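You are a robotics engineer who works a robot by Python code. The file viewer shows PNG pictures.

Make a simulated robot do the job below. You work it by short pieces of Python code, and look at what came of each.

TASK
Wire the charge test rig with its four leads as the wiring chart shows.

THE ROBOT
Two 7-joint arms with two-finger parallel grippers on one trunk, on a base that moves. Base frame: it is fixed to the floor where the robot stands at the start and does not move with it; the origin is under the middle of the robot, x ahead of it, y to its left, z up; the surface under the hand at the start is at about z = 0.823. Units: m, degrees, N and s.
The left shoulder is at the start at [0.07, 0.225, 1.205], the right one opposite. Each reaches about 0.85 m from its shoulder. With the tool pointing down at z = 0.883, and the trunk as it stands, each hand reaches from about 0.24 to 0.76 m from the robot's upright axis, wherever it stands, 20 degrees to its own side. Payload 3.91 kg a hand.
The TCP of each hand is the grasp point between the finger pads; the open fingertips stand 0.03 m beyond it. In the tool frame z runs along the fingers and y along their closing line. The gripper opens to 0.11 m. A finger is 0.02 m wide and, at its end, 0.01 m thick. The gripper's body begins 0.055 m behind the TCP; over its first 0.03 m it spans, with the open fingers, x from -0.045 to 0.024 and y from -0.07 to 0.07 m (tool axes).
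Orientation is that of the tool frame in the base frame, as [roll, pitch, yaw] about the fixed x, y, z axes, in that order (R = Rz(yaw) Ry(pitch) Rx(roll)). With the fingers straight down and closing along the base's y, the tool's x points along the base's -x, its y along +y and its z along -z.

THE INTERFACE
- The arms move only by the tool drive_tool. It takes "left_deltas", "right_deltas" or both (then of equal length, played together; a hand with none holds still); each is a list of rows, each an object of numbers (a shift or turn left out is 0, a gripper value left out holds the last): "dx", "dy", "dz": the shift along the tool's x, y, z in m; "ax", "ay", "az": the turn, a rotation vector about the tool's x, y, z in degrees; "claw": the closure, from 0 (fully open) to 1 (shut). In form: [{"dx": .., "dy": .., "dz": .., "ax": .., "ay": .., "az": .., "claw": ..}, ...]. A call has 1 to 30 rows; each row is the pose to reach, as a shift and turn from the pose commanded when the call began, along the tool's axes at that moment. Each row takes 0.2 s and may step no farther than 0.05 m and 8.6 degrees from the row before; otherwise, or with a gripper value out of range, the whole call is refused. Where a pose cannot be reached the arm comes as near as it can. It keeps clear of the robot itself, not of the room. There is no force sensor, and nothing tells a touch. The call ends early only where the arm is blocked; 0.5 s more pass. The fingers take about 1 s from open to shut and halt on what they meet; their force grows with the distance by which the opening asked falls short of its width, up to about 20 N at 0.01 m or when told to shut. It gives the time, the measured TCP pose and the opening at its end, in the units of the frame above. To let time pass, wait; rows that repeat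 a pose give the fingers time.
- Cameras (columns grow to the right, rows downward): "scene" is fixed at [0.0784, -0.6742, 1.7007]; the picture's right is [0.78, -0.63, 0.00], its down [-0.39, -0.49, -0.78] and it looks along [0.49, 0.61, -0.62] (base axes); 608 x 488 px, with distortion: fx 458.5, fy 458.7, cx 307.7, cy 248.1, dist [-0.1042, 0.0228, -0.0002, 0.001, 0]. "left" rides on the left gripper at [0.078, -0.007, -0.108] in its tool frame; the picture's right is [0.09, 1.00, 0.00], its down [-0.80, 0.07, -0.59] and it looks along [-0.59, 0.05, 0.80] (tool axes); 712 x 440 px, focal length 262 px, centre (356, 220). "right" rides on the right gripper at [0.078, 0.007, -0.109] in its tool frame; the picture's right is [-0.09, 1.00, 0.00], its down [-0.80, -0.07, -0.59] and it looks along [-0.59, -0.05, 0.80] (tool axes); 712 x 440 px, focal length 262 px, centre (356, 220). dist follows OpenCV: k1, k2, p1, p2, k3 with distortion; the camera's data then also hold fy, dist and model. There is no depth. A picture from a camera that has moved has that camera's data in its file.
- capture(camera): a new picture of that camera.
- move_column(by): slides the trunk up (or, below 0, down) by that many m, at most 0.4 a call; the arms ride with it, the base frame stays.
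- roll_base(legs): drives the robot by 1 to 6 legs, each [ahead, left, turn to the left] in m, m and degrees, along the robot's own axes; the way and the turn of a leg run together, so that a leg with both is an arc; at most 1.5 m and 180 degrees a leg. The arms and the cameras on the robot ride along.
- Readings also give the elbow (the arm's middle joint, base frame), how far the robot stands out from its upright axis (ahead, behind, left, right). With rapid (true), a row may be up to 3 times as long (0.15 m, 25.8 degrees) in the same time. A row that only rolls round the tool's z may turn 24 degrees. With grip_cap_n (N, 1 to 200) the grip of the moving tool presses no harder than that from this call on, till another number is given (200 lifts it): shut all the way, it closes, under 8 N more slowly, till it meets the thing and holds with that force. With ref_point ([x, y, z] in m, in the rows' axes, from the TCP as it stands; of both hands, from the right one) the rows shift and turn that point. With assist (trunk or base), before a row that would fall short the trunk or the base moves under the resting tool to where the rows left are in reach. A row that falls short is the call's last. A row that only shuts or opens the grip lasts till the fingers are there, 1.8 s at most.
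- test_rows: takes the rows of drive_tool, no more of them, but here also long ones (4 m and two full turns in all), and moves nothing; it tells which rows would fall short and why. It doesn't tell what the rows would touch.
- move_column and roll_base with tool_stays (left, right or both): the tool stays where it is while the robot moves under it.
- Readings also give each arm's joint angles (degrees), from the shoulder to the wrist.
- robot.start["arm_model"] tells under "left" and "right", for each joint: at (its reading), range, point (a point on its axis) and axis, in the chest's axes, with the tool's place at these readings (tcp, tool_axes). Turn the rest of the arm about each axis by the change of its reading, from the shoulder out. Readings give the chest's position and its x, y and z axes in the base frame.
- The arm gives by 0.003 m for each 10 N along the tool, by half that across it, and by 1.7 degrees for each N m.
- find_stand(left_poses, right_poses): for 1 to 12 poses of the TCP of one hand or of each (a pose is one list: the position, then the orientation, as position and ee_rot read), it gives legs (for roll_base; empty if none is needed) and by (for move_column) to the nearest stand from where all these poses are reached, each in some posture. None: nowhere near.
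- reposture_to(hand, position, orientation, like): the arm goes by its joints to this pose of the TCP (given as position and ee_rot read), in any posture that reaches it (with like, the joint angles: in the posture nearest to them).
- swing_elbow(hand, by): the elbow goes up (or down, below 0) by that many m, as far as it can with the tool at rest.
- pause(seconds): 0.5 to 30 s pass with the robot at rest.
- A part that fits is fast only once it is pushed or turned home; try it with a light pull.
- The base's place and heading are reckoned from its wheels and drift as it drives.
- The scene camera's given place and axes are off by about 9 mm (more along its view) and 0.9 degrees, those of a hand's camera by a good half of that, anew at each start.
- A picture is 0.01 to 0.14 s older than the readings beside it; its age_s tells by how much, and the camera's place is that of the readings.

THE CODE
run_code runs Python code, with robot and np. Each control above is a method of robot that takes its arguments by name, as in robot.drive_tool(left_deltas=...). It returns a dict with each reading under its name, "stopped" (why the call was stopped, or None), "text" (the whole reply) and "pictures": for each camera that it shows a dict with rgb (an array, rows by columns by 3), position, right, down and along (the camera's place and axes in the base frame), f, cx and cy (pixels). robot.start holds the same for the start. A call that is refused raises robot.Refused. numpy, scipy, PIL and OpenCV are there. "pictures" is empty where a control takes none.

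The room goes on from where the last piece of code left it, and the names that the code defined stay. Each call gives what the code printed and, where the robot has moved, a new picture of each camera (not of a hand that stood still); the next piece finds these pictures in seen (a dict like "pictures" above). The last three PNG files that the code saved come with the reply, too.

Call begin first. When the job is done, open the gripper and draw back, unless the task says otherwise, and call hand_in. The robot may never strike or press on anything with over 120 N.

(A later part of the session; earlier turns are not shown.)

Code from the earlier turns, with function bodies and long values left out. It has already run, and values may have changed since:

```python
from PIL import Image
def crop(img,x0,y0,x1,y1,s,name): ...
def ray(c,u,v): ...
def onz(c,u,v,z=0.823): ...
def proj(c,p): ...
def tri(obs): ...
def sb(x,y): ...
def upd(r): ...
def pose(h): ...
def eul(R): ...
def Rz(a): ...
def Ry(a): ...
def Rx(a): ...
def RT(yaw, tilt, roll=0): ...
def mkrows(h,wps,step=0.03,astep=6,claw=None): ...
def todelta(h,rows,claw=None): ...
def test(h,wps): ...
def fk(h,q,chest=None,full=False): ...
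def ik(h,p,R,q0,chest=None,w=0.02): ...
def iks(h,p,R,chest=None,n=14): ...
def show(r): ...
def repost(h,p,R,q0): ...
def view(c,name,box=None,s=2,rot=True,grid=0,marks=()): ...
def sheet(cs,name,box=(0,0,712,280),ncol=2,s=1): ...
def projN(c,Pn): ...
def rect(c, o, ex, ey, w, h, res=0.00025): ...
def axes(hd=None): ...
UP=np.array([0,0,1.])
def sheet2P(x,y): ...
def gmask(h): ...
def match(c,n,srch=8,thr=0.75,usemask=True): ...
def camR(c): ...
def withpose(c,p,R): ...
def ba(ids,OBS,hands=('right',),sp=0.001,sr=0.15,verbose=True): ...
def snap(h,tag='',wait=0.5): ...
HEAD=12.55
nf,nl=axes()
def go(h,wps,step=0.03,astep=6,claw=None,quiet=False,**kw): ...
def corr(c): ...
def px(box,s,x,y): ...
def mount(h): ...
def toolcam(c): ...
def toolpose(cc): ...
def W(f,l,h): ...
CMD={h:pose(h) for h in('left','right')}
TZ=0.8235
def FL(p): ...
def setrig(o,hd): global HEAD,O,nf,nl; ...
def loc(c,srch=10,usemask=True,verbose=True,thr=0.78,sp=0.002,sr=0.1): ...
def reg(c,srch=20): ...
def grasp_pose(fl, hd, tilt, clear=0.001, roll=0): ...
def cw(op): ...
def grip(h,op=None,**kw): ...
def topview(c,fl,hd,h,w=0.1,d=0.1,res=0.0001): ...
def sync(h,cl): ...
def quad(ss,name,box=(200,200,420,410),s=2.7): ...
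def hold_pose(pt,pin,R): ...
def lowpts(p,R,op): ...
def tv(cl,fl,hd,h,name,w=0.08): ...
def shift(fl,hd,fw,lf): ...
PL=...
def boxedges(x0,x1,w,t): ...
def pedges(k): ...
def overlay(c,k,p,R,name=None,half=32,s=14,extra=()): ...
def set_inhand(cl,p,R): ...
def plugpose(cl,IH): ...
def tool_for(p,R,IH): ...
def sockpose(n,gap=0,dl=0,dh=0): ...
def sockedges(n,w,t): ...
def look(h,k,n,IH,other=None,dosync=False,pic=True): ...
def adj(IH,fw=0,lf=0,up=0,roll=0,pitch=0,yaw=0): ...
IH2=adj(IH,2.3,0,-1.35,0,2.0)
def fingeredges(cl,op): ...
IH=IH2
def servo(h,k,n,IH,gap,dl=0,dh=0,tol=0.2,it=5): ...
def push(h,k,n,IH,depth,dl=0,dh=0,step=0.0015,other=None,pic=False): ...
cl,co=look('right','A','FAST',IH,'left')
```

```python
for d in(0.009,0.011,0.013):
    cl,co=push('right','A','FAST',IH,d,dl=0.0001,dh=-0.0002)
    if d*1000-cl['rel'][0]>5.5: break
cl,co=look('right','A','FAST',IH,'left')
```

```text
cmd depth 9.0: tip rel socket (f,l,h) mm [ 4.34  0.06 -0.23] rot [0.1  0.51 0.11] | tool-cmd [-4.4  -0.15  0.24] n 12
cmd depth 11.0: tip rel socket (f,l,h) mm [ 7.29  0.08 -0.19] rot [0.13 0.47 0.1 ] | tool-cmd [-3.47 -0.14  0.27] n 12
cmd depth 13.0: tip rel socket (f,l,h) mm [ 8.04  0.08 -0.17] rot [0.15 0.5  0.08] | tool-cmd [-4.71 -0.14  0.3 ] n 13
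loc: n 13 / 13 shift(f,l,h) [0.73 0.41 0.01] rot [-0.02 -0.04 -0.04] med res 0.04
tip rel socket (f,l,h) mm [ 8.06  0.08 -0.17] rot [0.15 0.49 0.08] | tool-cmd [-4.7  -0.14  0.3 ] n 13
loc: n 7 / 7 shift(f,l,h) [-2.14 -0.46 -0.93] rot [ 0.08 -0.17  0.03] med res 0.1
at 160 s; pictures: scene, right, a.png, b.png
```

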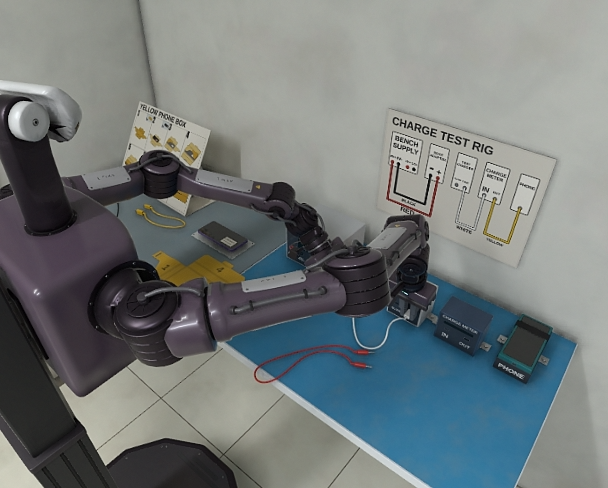

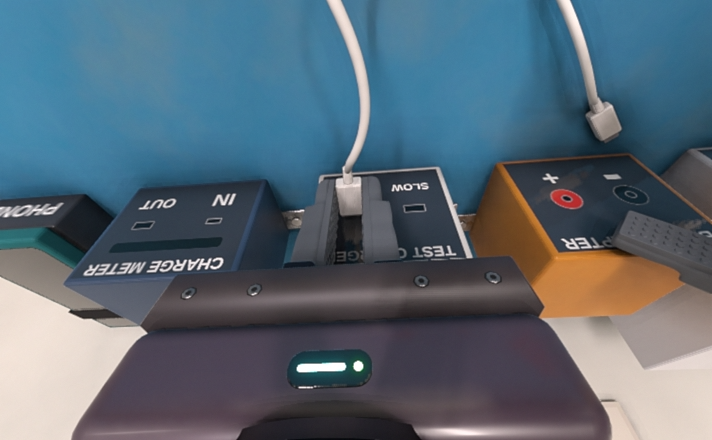

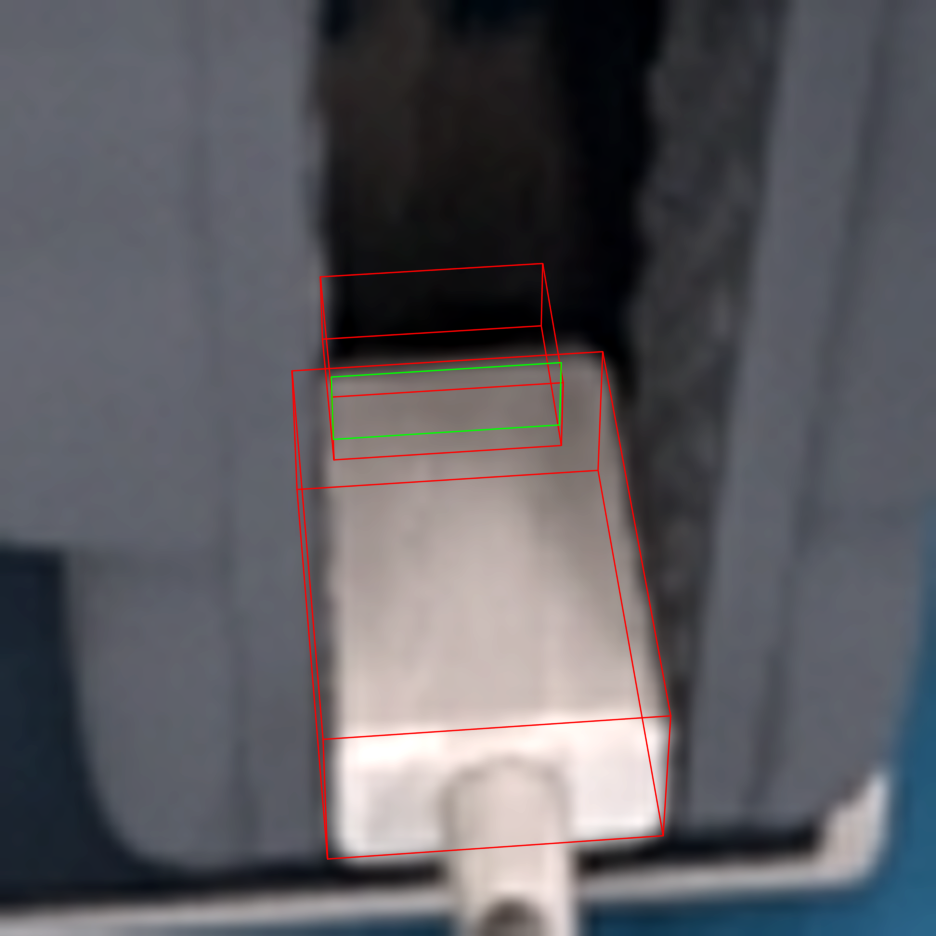

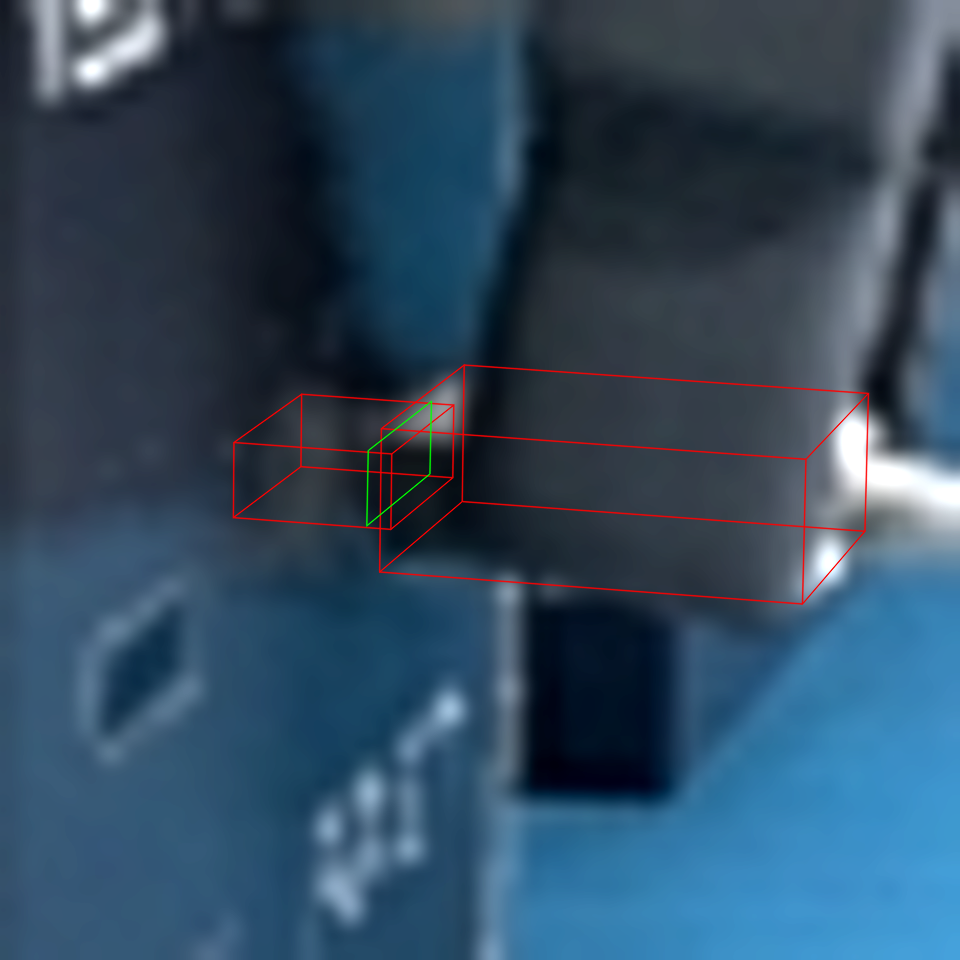

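```python
for d in(0.0145,0.016):
    cl,co=push('right','A','FAST',IH,d,dl=0.0001,dh=-0.0002)
cl,co=look('right','A','FAST',IH,'left')
```

```text
cmd depth 14.5: tip rel socket (f,l,h) mm [ 9.04  0.11 -0.17] rot [0.09 0.65 0.01] | tool-cmd [-5.14 -0.03  0.38] n 13
cmd depth 16.0: tip rel socket (f,l,h) mm [ 9.11  0.12 -0.19] rot [0.06 0.92 0.04] | tool-cmd [-6.43 -0.04  0.51] n 13
loc: n 13 / 13 shift(f,l,h) [ 1.05 -0.74 -0.04] rot [-0.06 -0.06 -0.  ] med res 0.05
tip rel socket (f,l,h) mm [ 9.11  0.12 -0.19] rot [0.06 0.93 0.04] | tool-cmd [-6.43 -0.03  0.51] n 13
loc: n 8 / 8 shift(f,l,h) [-0.43 -0.76 -0.2 ] rot [ 0.11 -0.09  0.12] med res 0.07
at 163 s; pictures: scene, a.png, b.png
```

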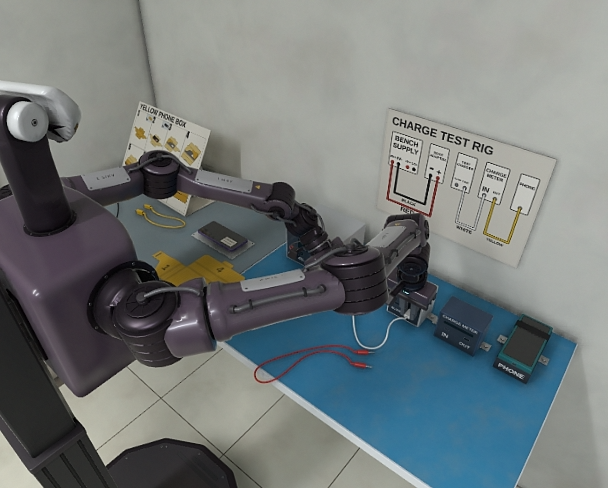

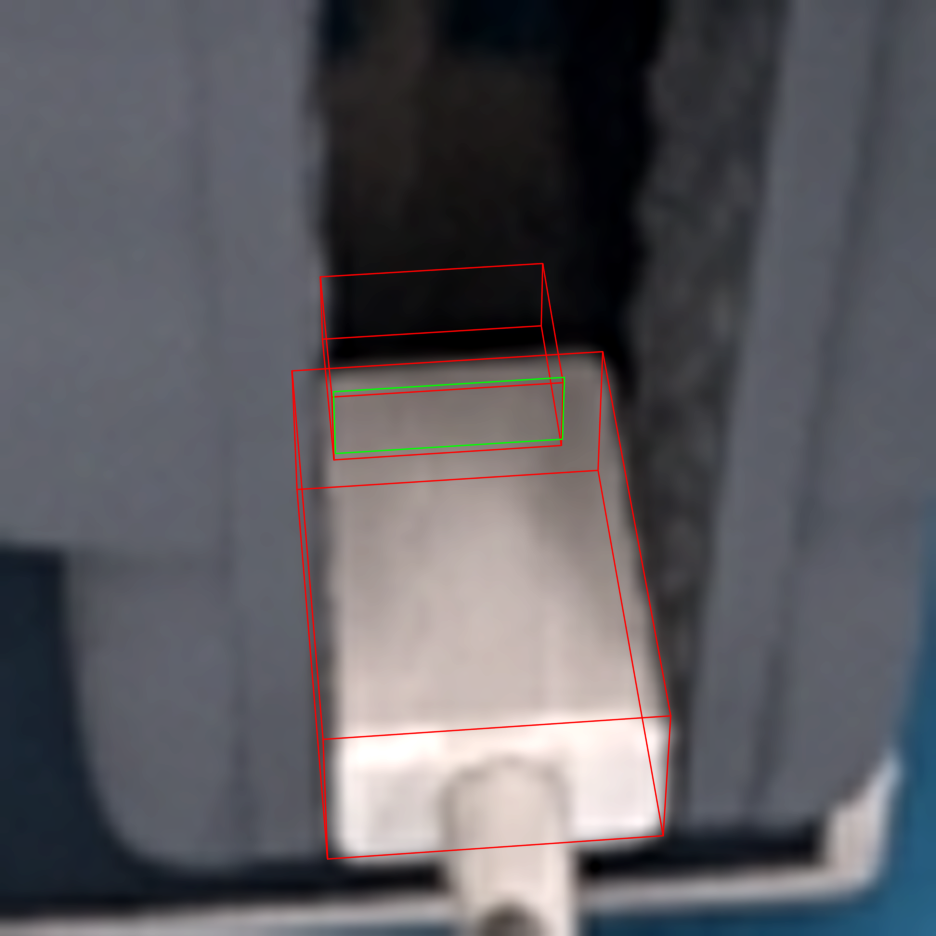

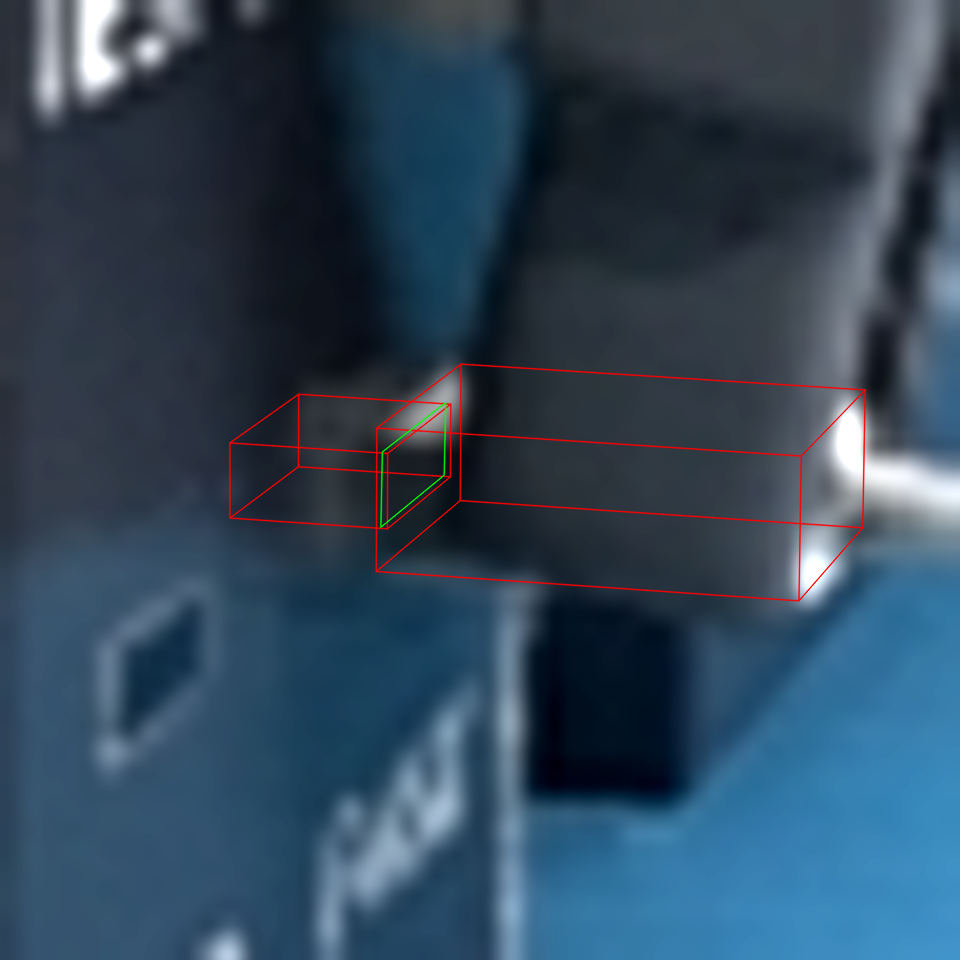

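```python
for d in(0.0098,0.008,0.015,0.010):
    cl,co=push('right','A','FAST',IH,d,dl=0.0001,dh=-0.0002)
grip('right',0.03)
p,R=CMD['right']; go('right',[(p+UP*0.02-nf*0.003,R),(p+UP*0.07-nf*0.02,R)],step=0.008)
def check(c,k,n,name,half=28,s=16,depth=None):
    cl=loc(c,usemask=False); p,R=sockpose(n,-(PL[k]['tl']-0.0004 if depth is None else depth)); return overlay(cl,k,p,R,name,half=half,s=s)
check(snap('left'),'A','FAST','b.png'); check(snap('right',wait=0),'A','FAST','a.png')
```

```text
cmd depth 9.799999999999999: tip rel socket (f,l,h) mm [ 9.11  0.12 -0.11] rot [ 0.01  0.07 -0.01] | tool-cmd [-0.65  0.02  0.13] n 13
cmd depth 8.0: tip rel socket (f,l,h) mm [ 9.09  0.13 -0.08] rot [0.08 0.01 0.1 ] | tool-cmd [ 1.1  -0.06  0.13] n 13
cmd depth 15.0: tip rel socket (f,l,h) mm [ 9.09  0.14 -0.17] rot [0.02 0.65 0.05] | tool-cmd [-5.58  0.01  0.38] n 13
cmd depth 10.0: tip rel socket (f,l,h) mm [ 9.09  0.15 -0.12] rot [0.05 0.21 0.09] | tool-cmd [-0.81 -0.02  0.19] n 13
right opening 0.0304 None
right at [ 0.762  -0.2188  0.9645] [-179.7   12.1 -167.5] err mm [-0.2 -0.3 -0.4] 0.11 open 0.0304 q [111.0, 46.8, -122.4, 71.5, -67.0, 13.3, 115.8]
loc: n 7 / 7 shift(f,l,h) [ 0.45 -1.46 -0.05] rot [ 0.12 -0.1   0.14] med res 0.09
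loc: n 17 / 17 shift(f,l,h) [ 1.17 -0.83 -0.56] rot [ 0.01  0.03 -0.07] med res 0.05
at 173 s; pictures: scene, right, b.png, a.png
```

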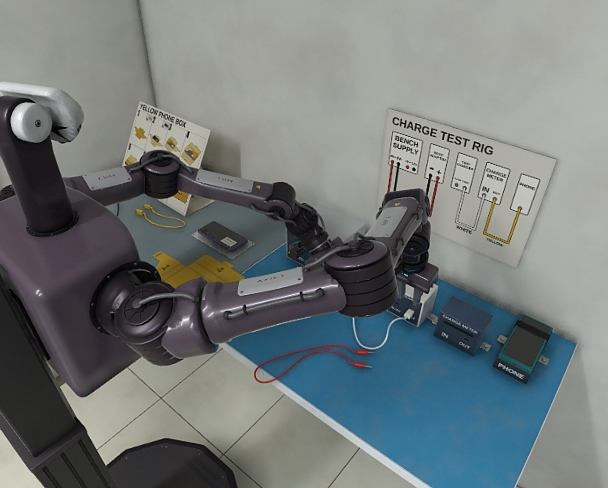

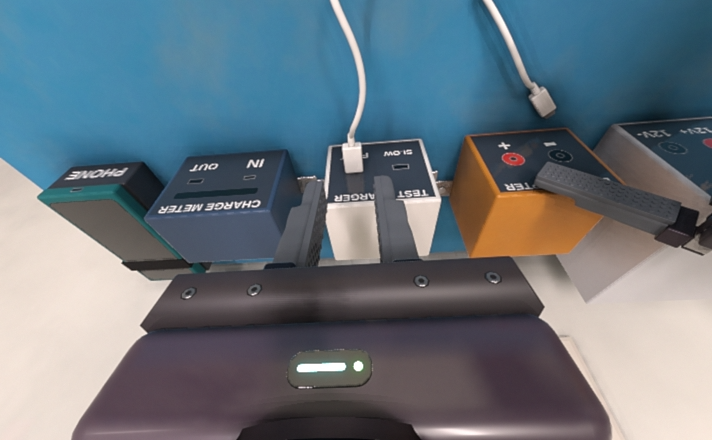

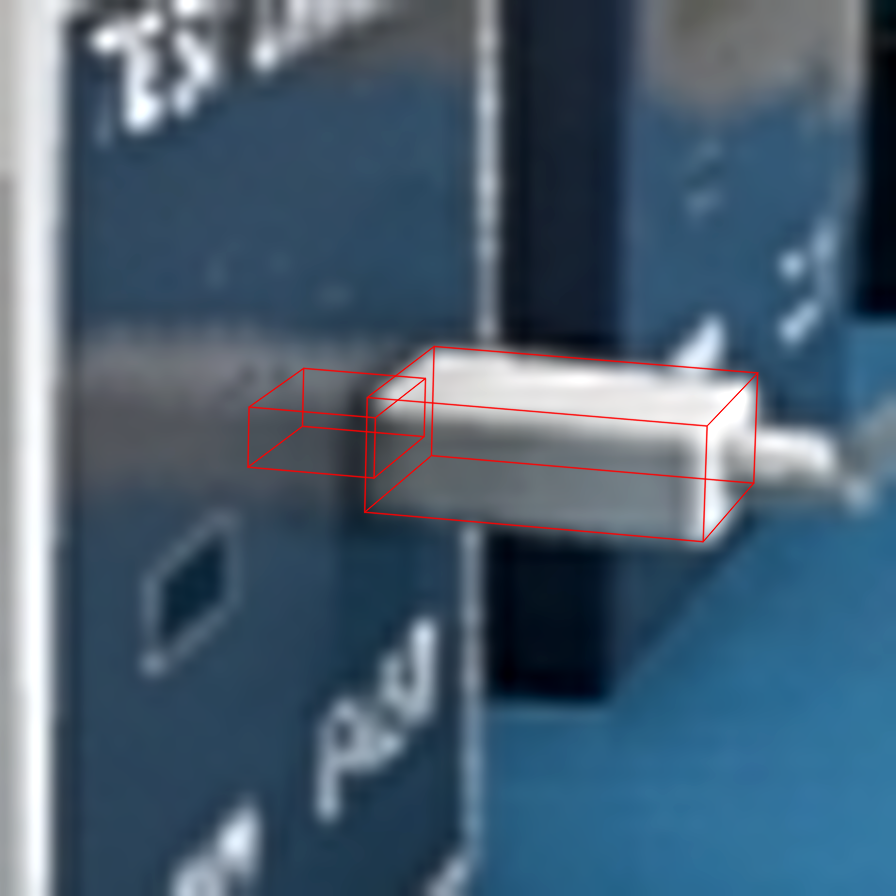

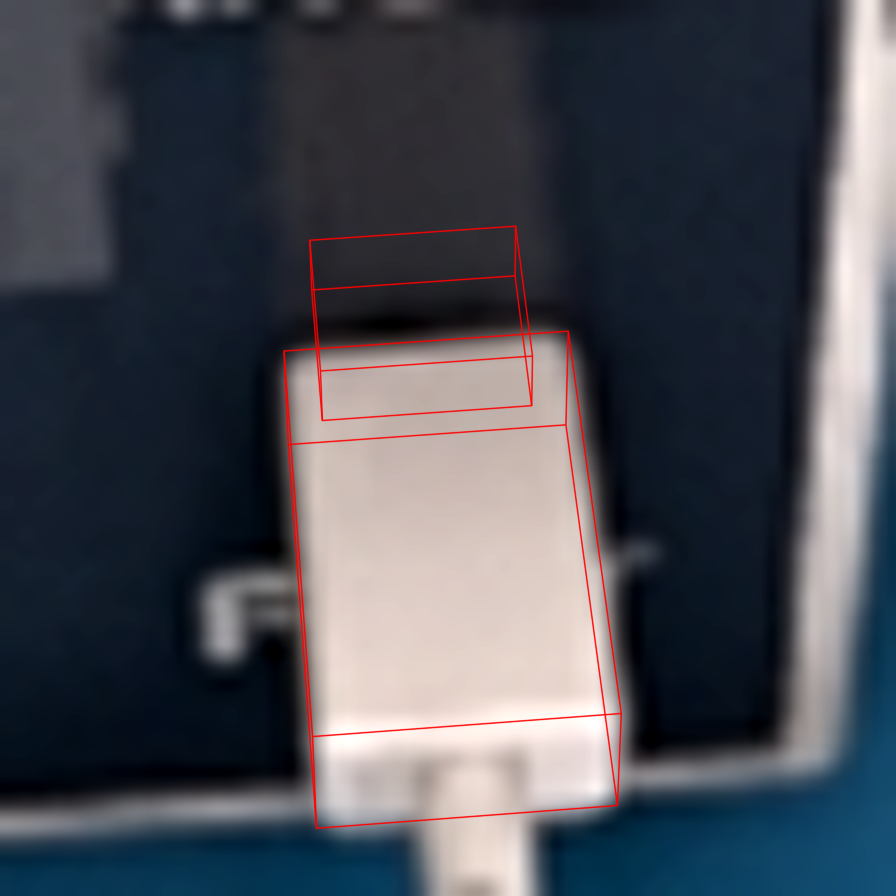

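```python
c=snap('left',wait=0); co=loc(c,usemask=False); view(c,'b.png',(390,0,520,90),9,grid=10)
c=snap('right',wait=0); cl=loc(c,usemask=False,verbose=False)
view(c,'c.png',(505,65,575,130),12,grid=10)
a1=onz(cl,534,89,TZ+0.0065); a2=onz(cl,550,113,TZ+0.005); print(FL(a1),FL(a2))
mid=FL((a1+a2)/2); hdC=np.degrees(np.arctan2(*(FL(a2)-FL(a1))[[1,0]])); print(mid,hdC)
tv(cl,mid,hdC,0.0065,'a.png')
coC,clC=co,cl
```

```text
loc: n 7 / 7 shift(f,l,h) [ 0.45 -1.45 -0.06] rot [ 0.11 -0.1   0.14] med res 0.09
[-0.0429  0.1153  0.0065] [-0.0188  0.1402  0.005 ]
[-0.0309  0.1278  0.0058] 46.04142569818033
at 173 s; pictures: b.png, c.png, a.png
```

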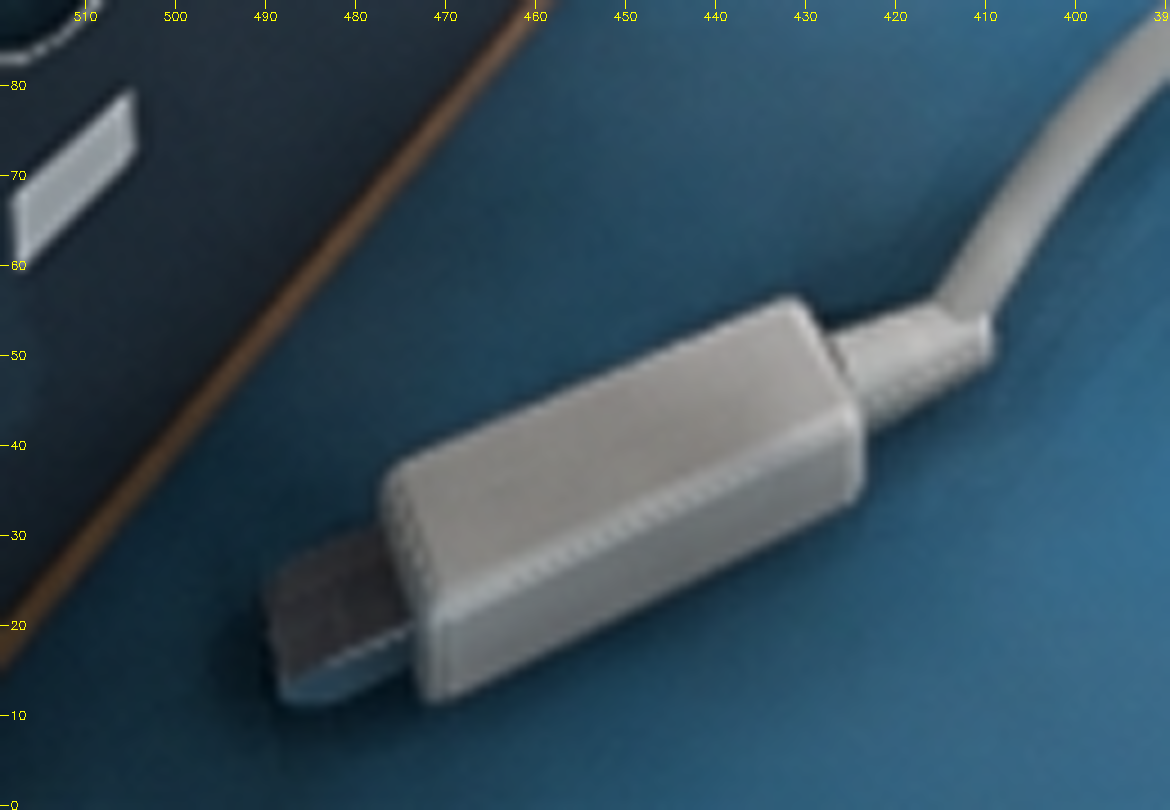

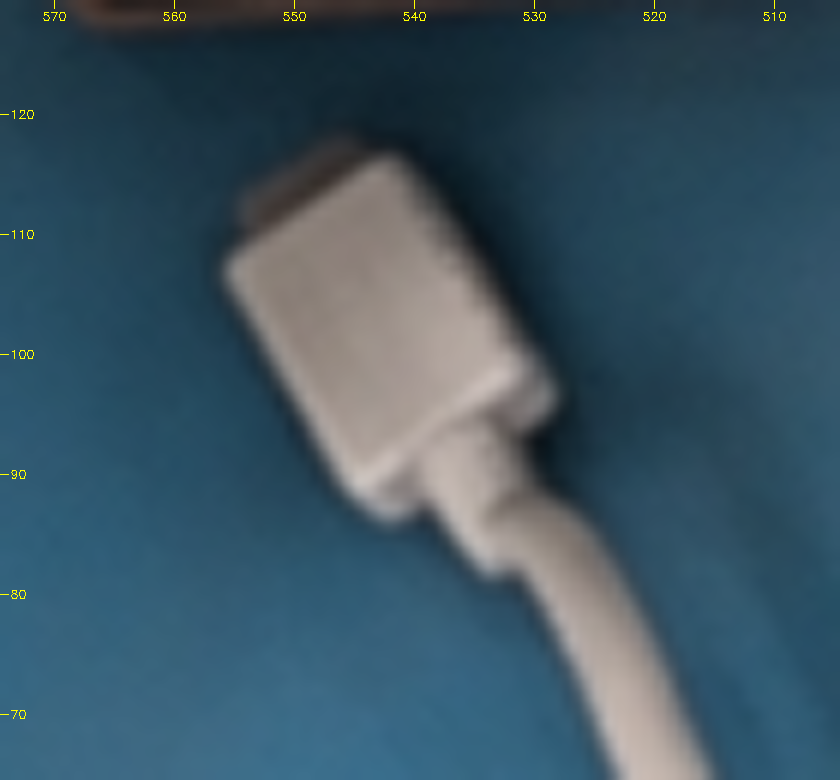

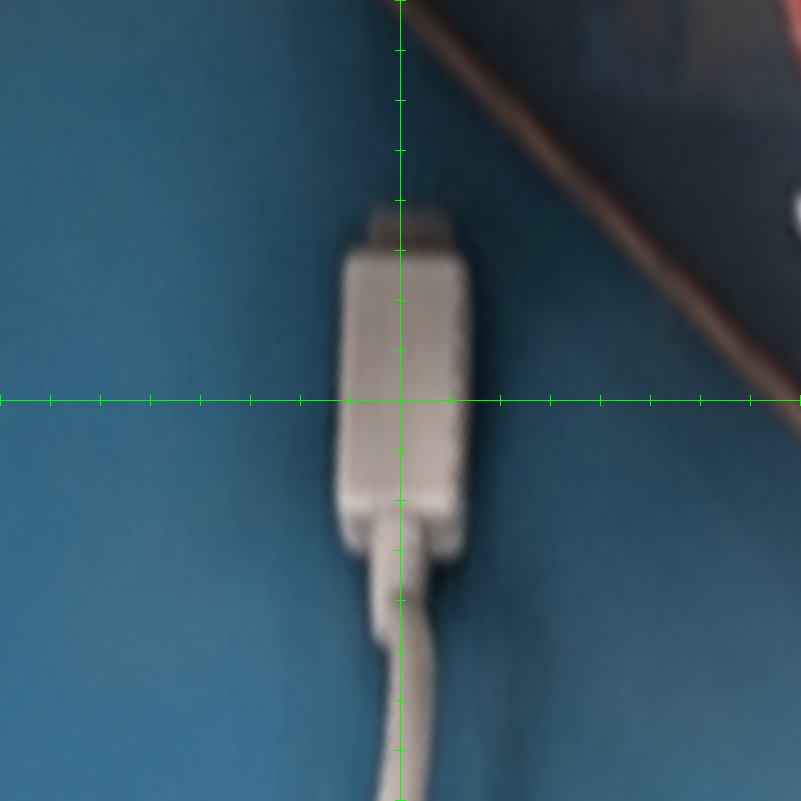

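```python
def fitplug(cams_pts,k,p0,R0_,names):
    pass
go('left',[(W(-0.10,0.2,0.15),RT(HEAD-80,45)),(W(-0.15,0.40,0.17),RT(HEAD-75,42))],step=0.02)
hdC=44.5; g=shift(shift(mid,46,0.0148,-0.0005),hdC,-0.0150,0)
pg,Rg=grasp_pose(g,hdC,22,clear=0.0003); print(g)
p,R=CMD['right']
wp=[(p+UP*0.03-nf*0.03,R),(pg+UP*0.12-nf*0.02,Rg),(pg+UP*0.045,Rg)]
test('right',wp+[(pg,Rg)])
go('right',wp,step=0.015,claw=cw(0.022))
c=snap('right'); cl=loc(c,usemask=False); sync('right',cl); tv(cl,g,hdC,0.0065,'a.png')
view(snap('left',wait=0),'b.png',(260,90,460,250),5)
```

```text
left at [0.5616 0.1909 0.9928] [-179.8   42.1  117.2] err mm [ 0.7  0.3 -0.7] 0.37 open 0.11 q [100.1, 51.6, -103.9, 108.3, -41.2, 15.9, 78.1]
(np.float64(-0.030914925132095677), np.float64(0.12754737234396385))
every row is in reach
right at [ 0.7279 -0.0598  0.8998] [-179.7   22.1 -123.1] err mm [-1.7 -0.4 -0.6] 0.31 open 0.0219 q [102.7, 41.8, -121.3, 82.0, -45.9, 12.8, 90.7]
loc: n 11 / 12 shift(f,l,h) [ 1.56 -0.46  0.58] rot [ 0.02 -0.06  0.07] med res 0.1
sync: cam-tool minus cmd (f,l,h) [-0.2  -1.16 -0.38] rot [ 0.01 -0.27 -0.04] | minus reading [ 1.8 -1.   0.2]
at 183 s; pictures: scene, right, left, a.png, b.png
```

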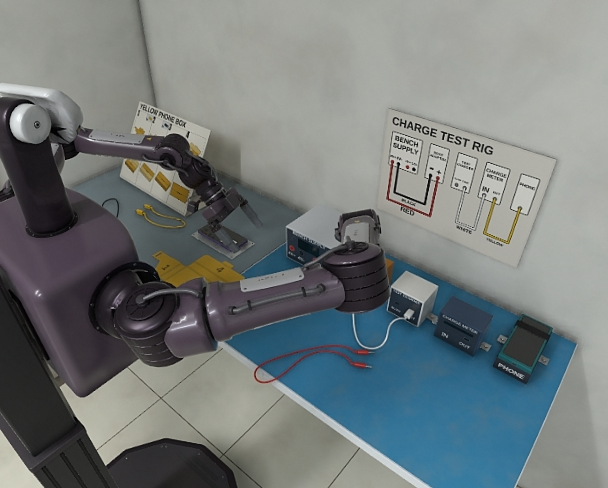

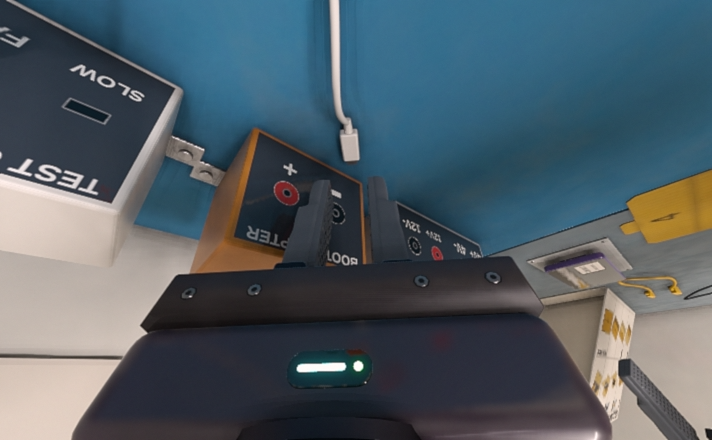

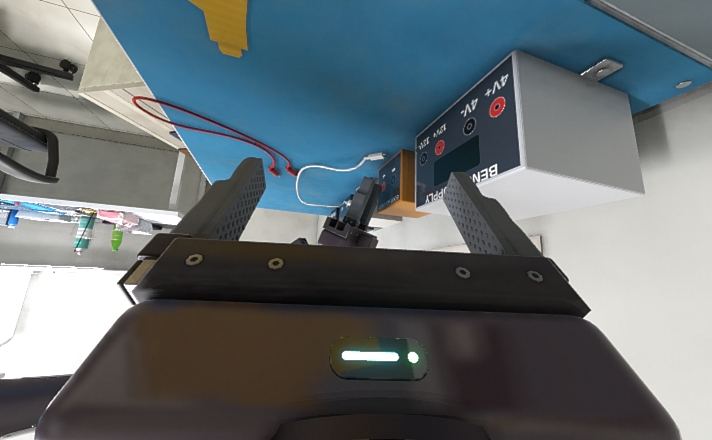

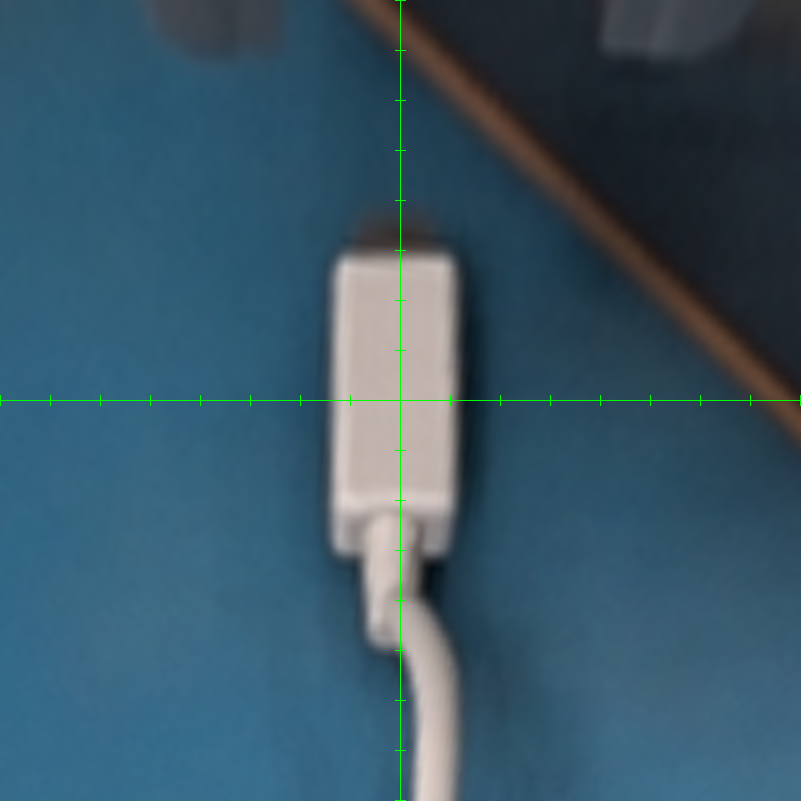

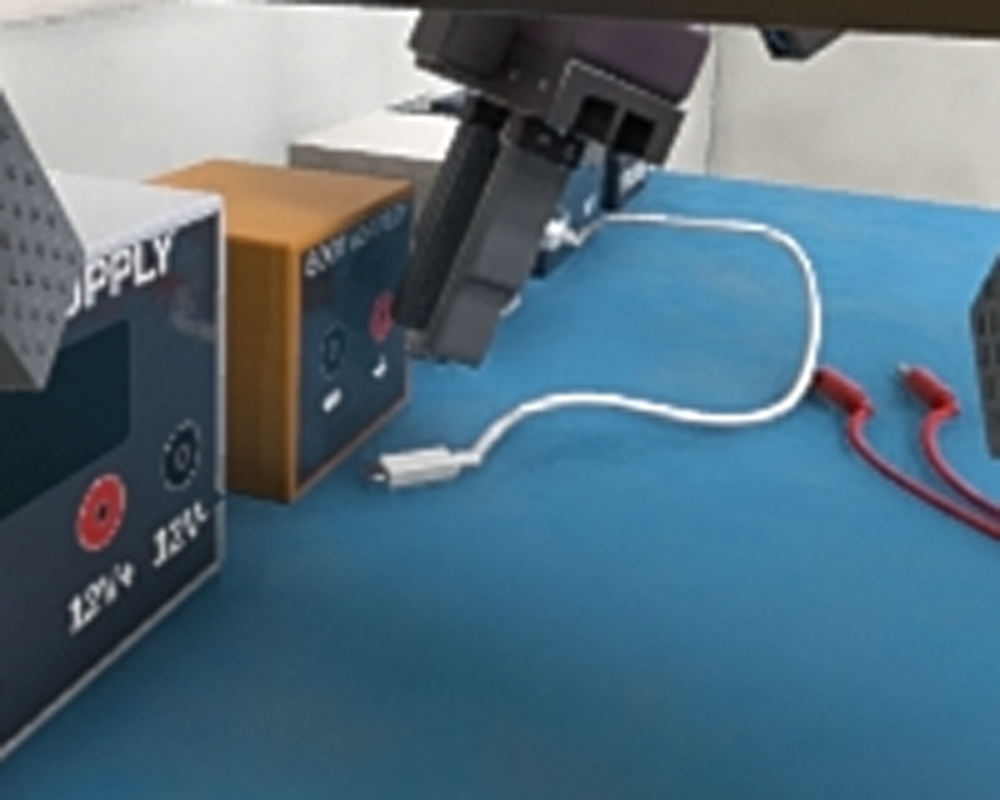

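```python
hdC=44.0; g=shift(g,hdC,0,0.0005)
PL['C']['tl']=0.007
t=shift(g,hdC,0.0147+0.007,0); pC=W(t[0],t[1],0.00325); RC=Rz(HEAD+hdC)
Image.fromarray(np.hstack([overlay(coC,'C',pC-0*RC[:,0],RC,half=48,s=8),overlay(cl,'C',pC,RC,half=32,s=12)])).save('a.png')
pg,Rg=grasp_pose(g,hdC,22,clear=0.0003)
go('right',[(pg+UP*0.012,Rg)],step=0.008)
c=snap('right'); cl=loc(c,usemask=False); sync('right',cl)
view(snap('left',wait=0),'b.png',(310,130,420,240),9)
```

```text
right at [ 0.7276 -0.0557  0.8658] [-179.8   22.  -123.5] err mm [-1.5  3.4 -1.6] 0.19 open 0.0219 q [98.3, 40.6, -121.1, 80.0, -43.0, 10.9, 90.4]
loc: n 3 / 4 shift(f,l,h) [ 0.39 -1.32  0.87] rot [ 0.01 -0.01  0.09] med res 0.05
sync: cam-tool minus cmd (f,l,h) [-0.29  1.27 -0.43] rot [ 0.02 -0.07  0.  ] | minus reading [ 1.1 -2.1  1. ]
at 184 s; pictures: scene, right, a.png, b.png
```

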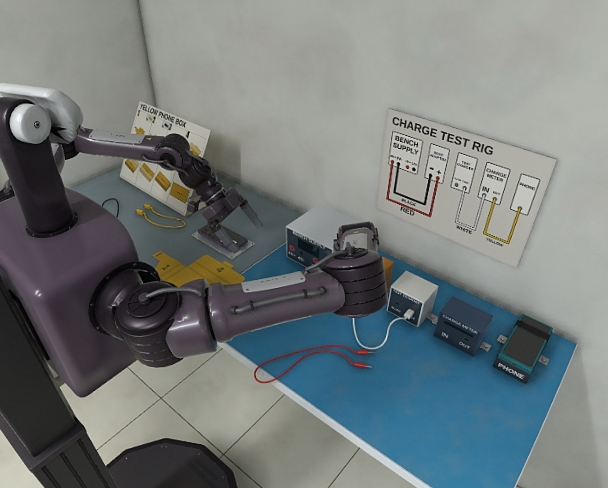

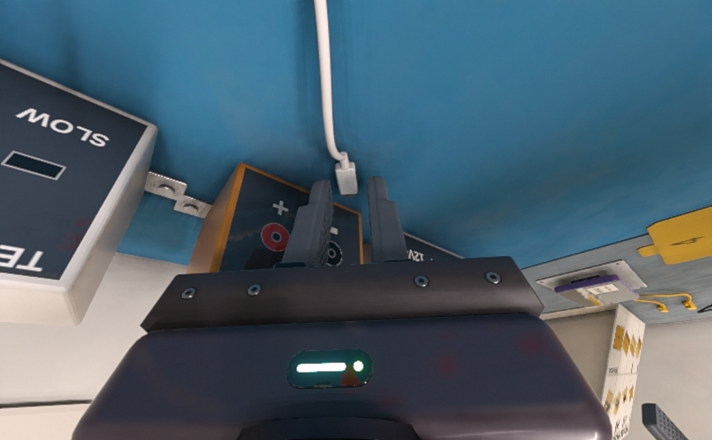

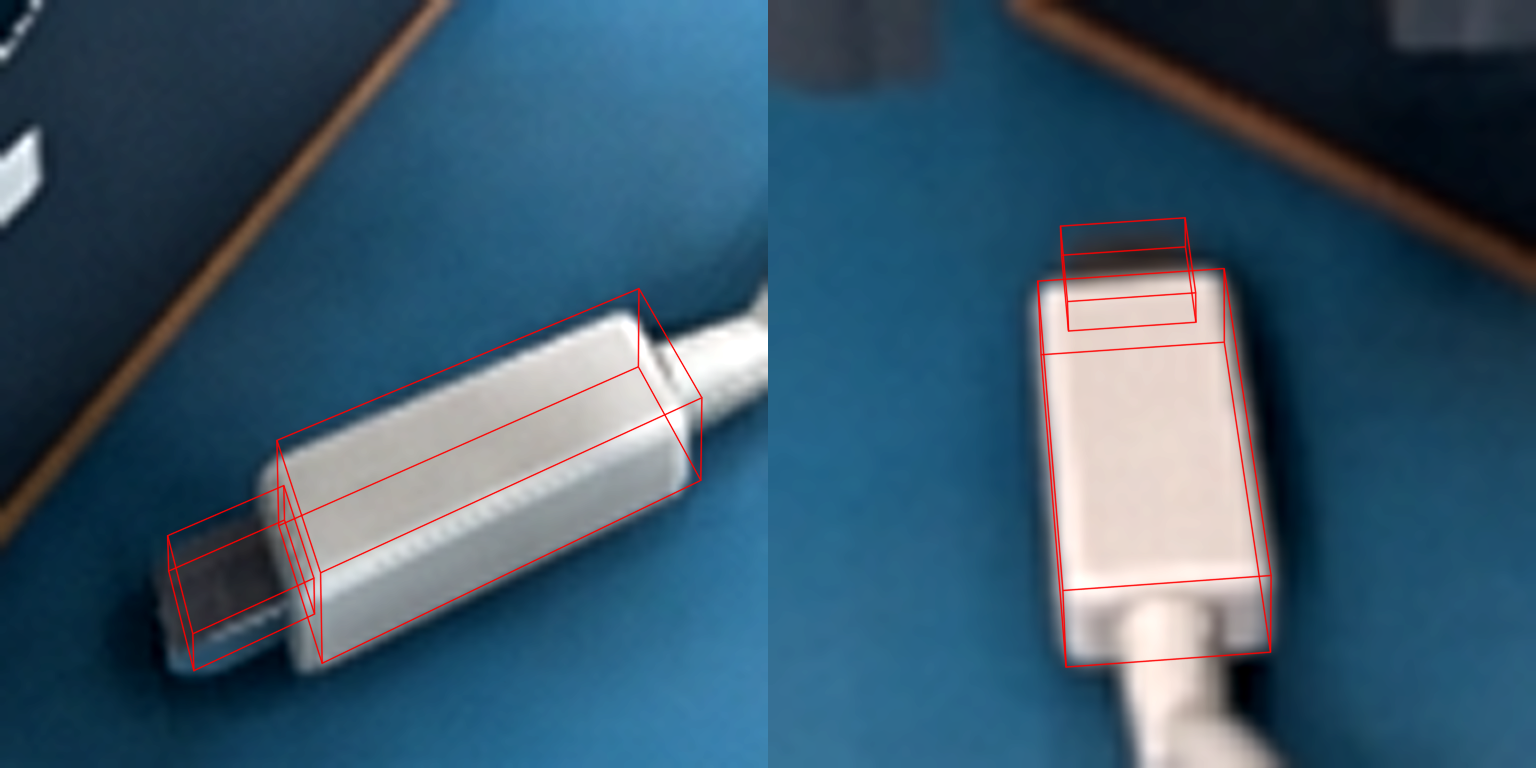

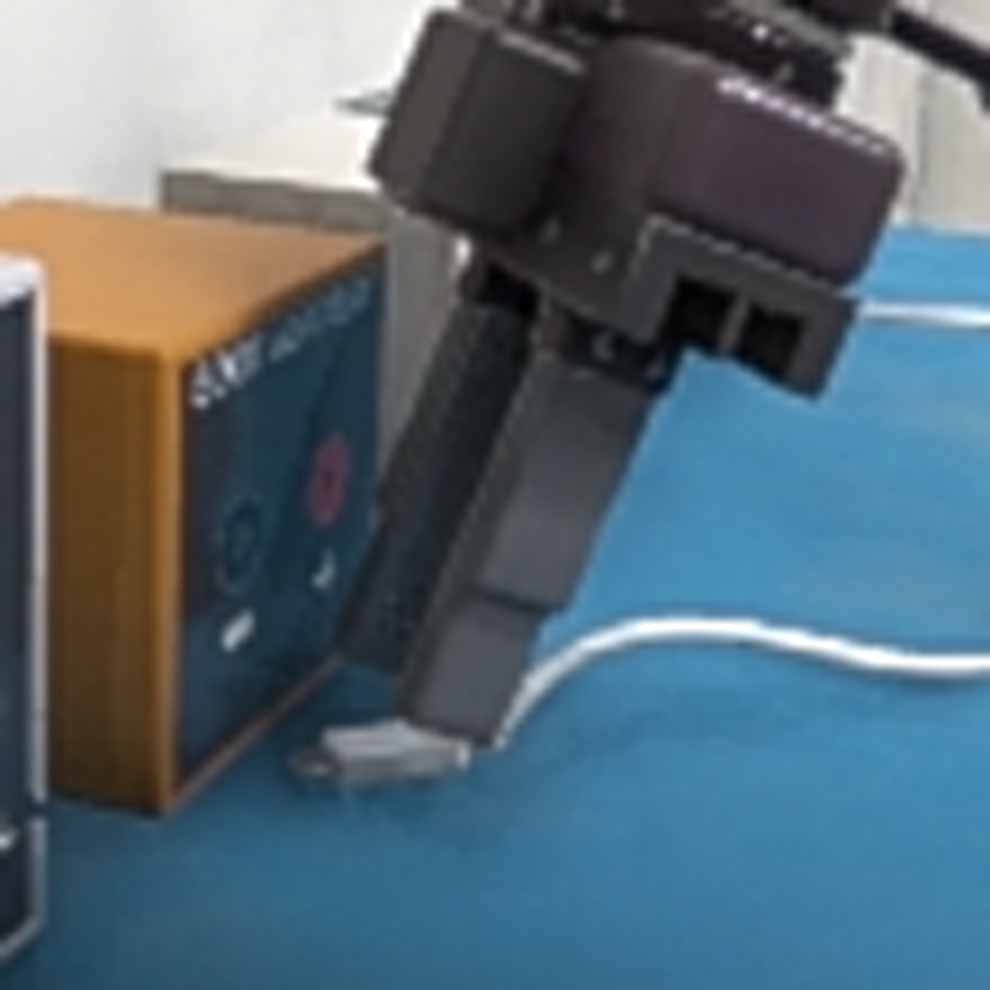

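```python
HT=-0.0009; PL['C']['bw']=0.0123
g=shift(g,hdC,0.0009,0)
pg,Rg=grasp_pose(g,hdC,22,clear=HT+0.0003)
go('right',[(pg,Rg)],step=0.005)
grip('right')
c=snap('right'); clg=loc(c,usemask=False); print(FL(toolpose(clg)[0]),FL(pg))
tv(clg,g,hdC,0.0065+HT,'a.png',w=0.06)
view(snap('left',wait=0),'b.png',(340,130,400,190),14)
```

```text
right at [ 0.73   -0.0574  0.8548] [-180.    22.  -123.6] err mm [0.4 0.9 0.3] 0.01 open 0.0219 q [98.5, 39.7, -123.6, 79.3, -40.7, 11.6, 91.2]
right opening 0.0115 None
loc: only 2 features
[-0.0391  0.1201  0.0322] [-0.0387  0.1207  0.031 ]
at 187 s; pictures: scene, right, a.png, b.png
```

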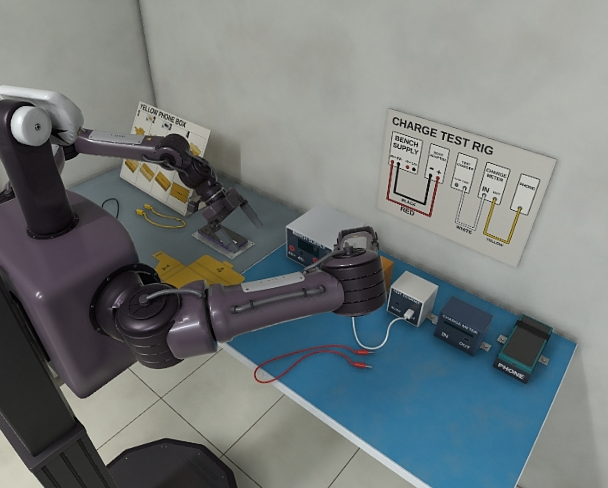

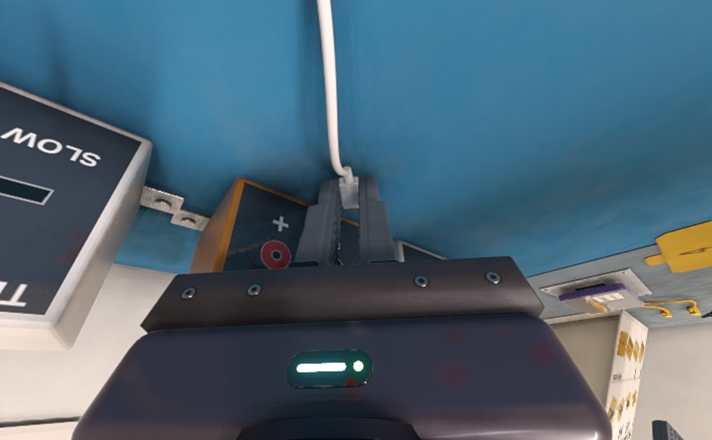

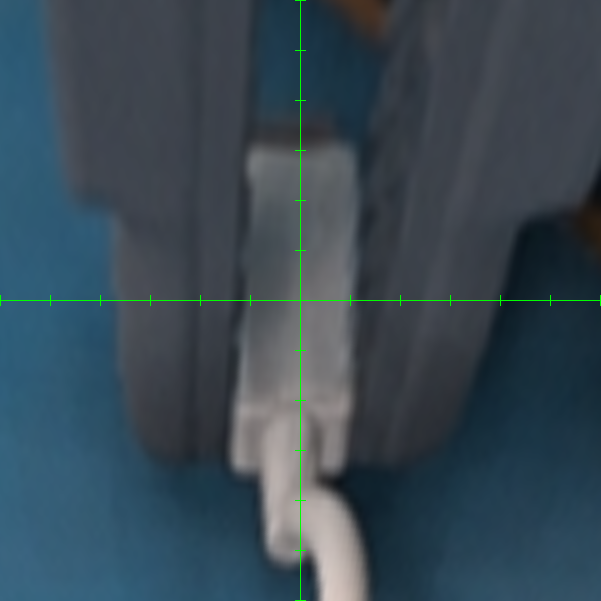

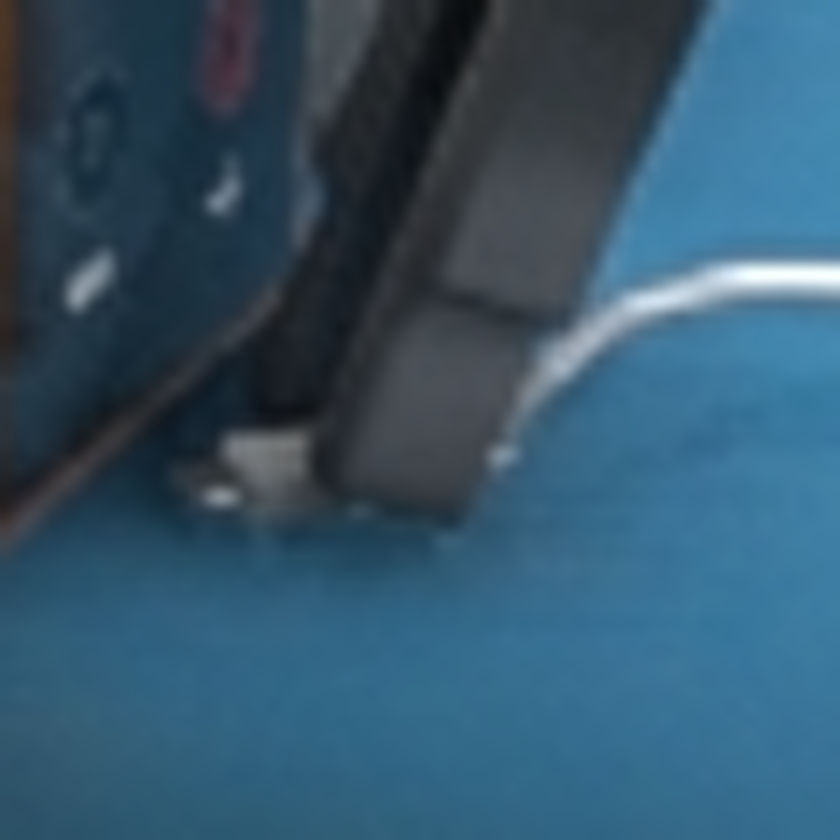

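```python
t=shift(g,hdC,0.0156+0.007,-0.0002)
IH=set_inhand(clg,W(t[0],t[1],0.00325+HT),Rz(HEAD+hdC-2)); print(IH)
go('right',[(pg+UP*0.02-nf*0.01,Rg),tool_for(W(-0.05,0.075,0.05),Rz(HEAD),IH)],step=0.008,astep=3)
wl=[(W(-0.10,0.27,0.13),RT(HEAD-84,45)),(W(-0.08,0.195,0.10),RT(HEAD-86,47))]
test('left',wl); go('left',wl,step=0.015)
cl,co=look('right','C','IN',IH,'left')
def both(cl,co,k,IH,op,h1=30,h2=24):
    p,R=plugpose(cl,IH)
    overlay(cl,k,p,R,'a.png',half=h1,s=int(480/h1)); overlay(co,k,p,R,'b.png',half=h2,s=int(480/h2),extra=fingeredges(cl,op))
both(cl,co,'C',IH,0.0115)
```

```text
(array([-0.0208,  0.    ,  0.0406]), array([[-0.9267, -0.033 , -0.3743],
       [-0.0351,  0.9994, -0.0014],
       [ 0.3741,  0.0119, -0.9273]]))
right at [ 0.6949 -0.1138  0.9045] [ 180.    21.9 -165.4] err mm [0.  0.2 1.1] 0.23 open 0.0114 q [104.7, 51.0, -117.9, 98.1, -56.5, -8.6, 133.6]
every row is in reach
left at [0.6752 0.004  0.9229] [179.8  46.9 106.2] err mm [ 1.9 -1.3 -0.6] 0.17 open 0.11 q [88.2, 10.4, -104.9, 67.6, -30.6, 22.9, 72.7]
loc: n 18 / 18 shift(f,l,h) [ 0.2  -1.74  0.34] rot [-0.03  0.01 -0.03] med res 0.06
tip rel socket (f,l,h) mm [-49.65 213.43   8.02] rot [0.08 0.08 0.25] | tool-cmd [ 0.38 -1.31  1.42] n 18
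loc: n 8 / 8 shift(f,l,h) [ 0.24 -0.56  0.12] rot [ 0.14 -0.05  0.07] med res 0.09
at 195 s; pictures: scene, right, left, a.png, b.png
```

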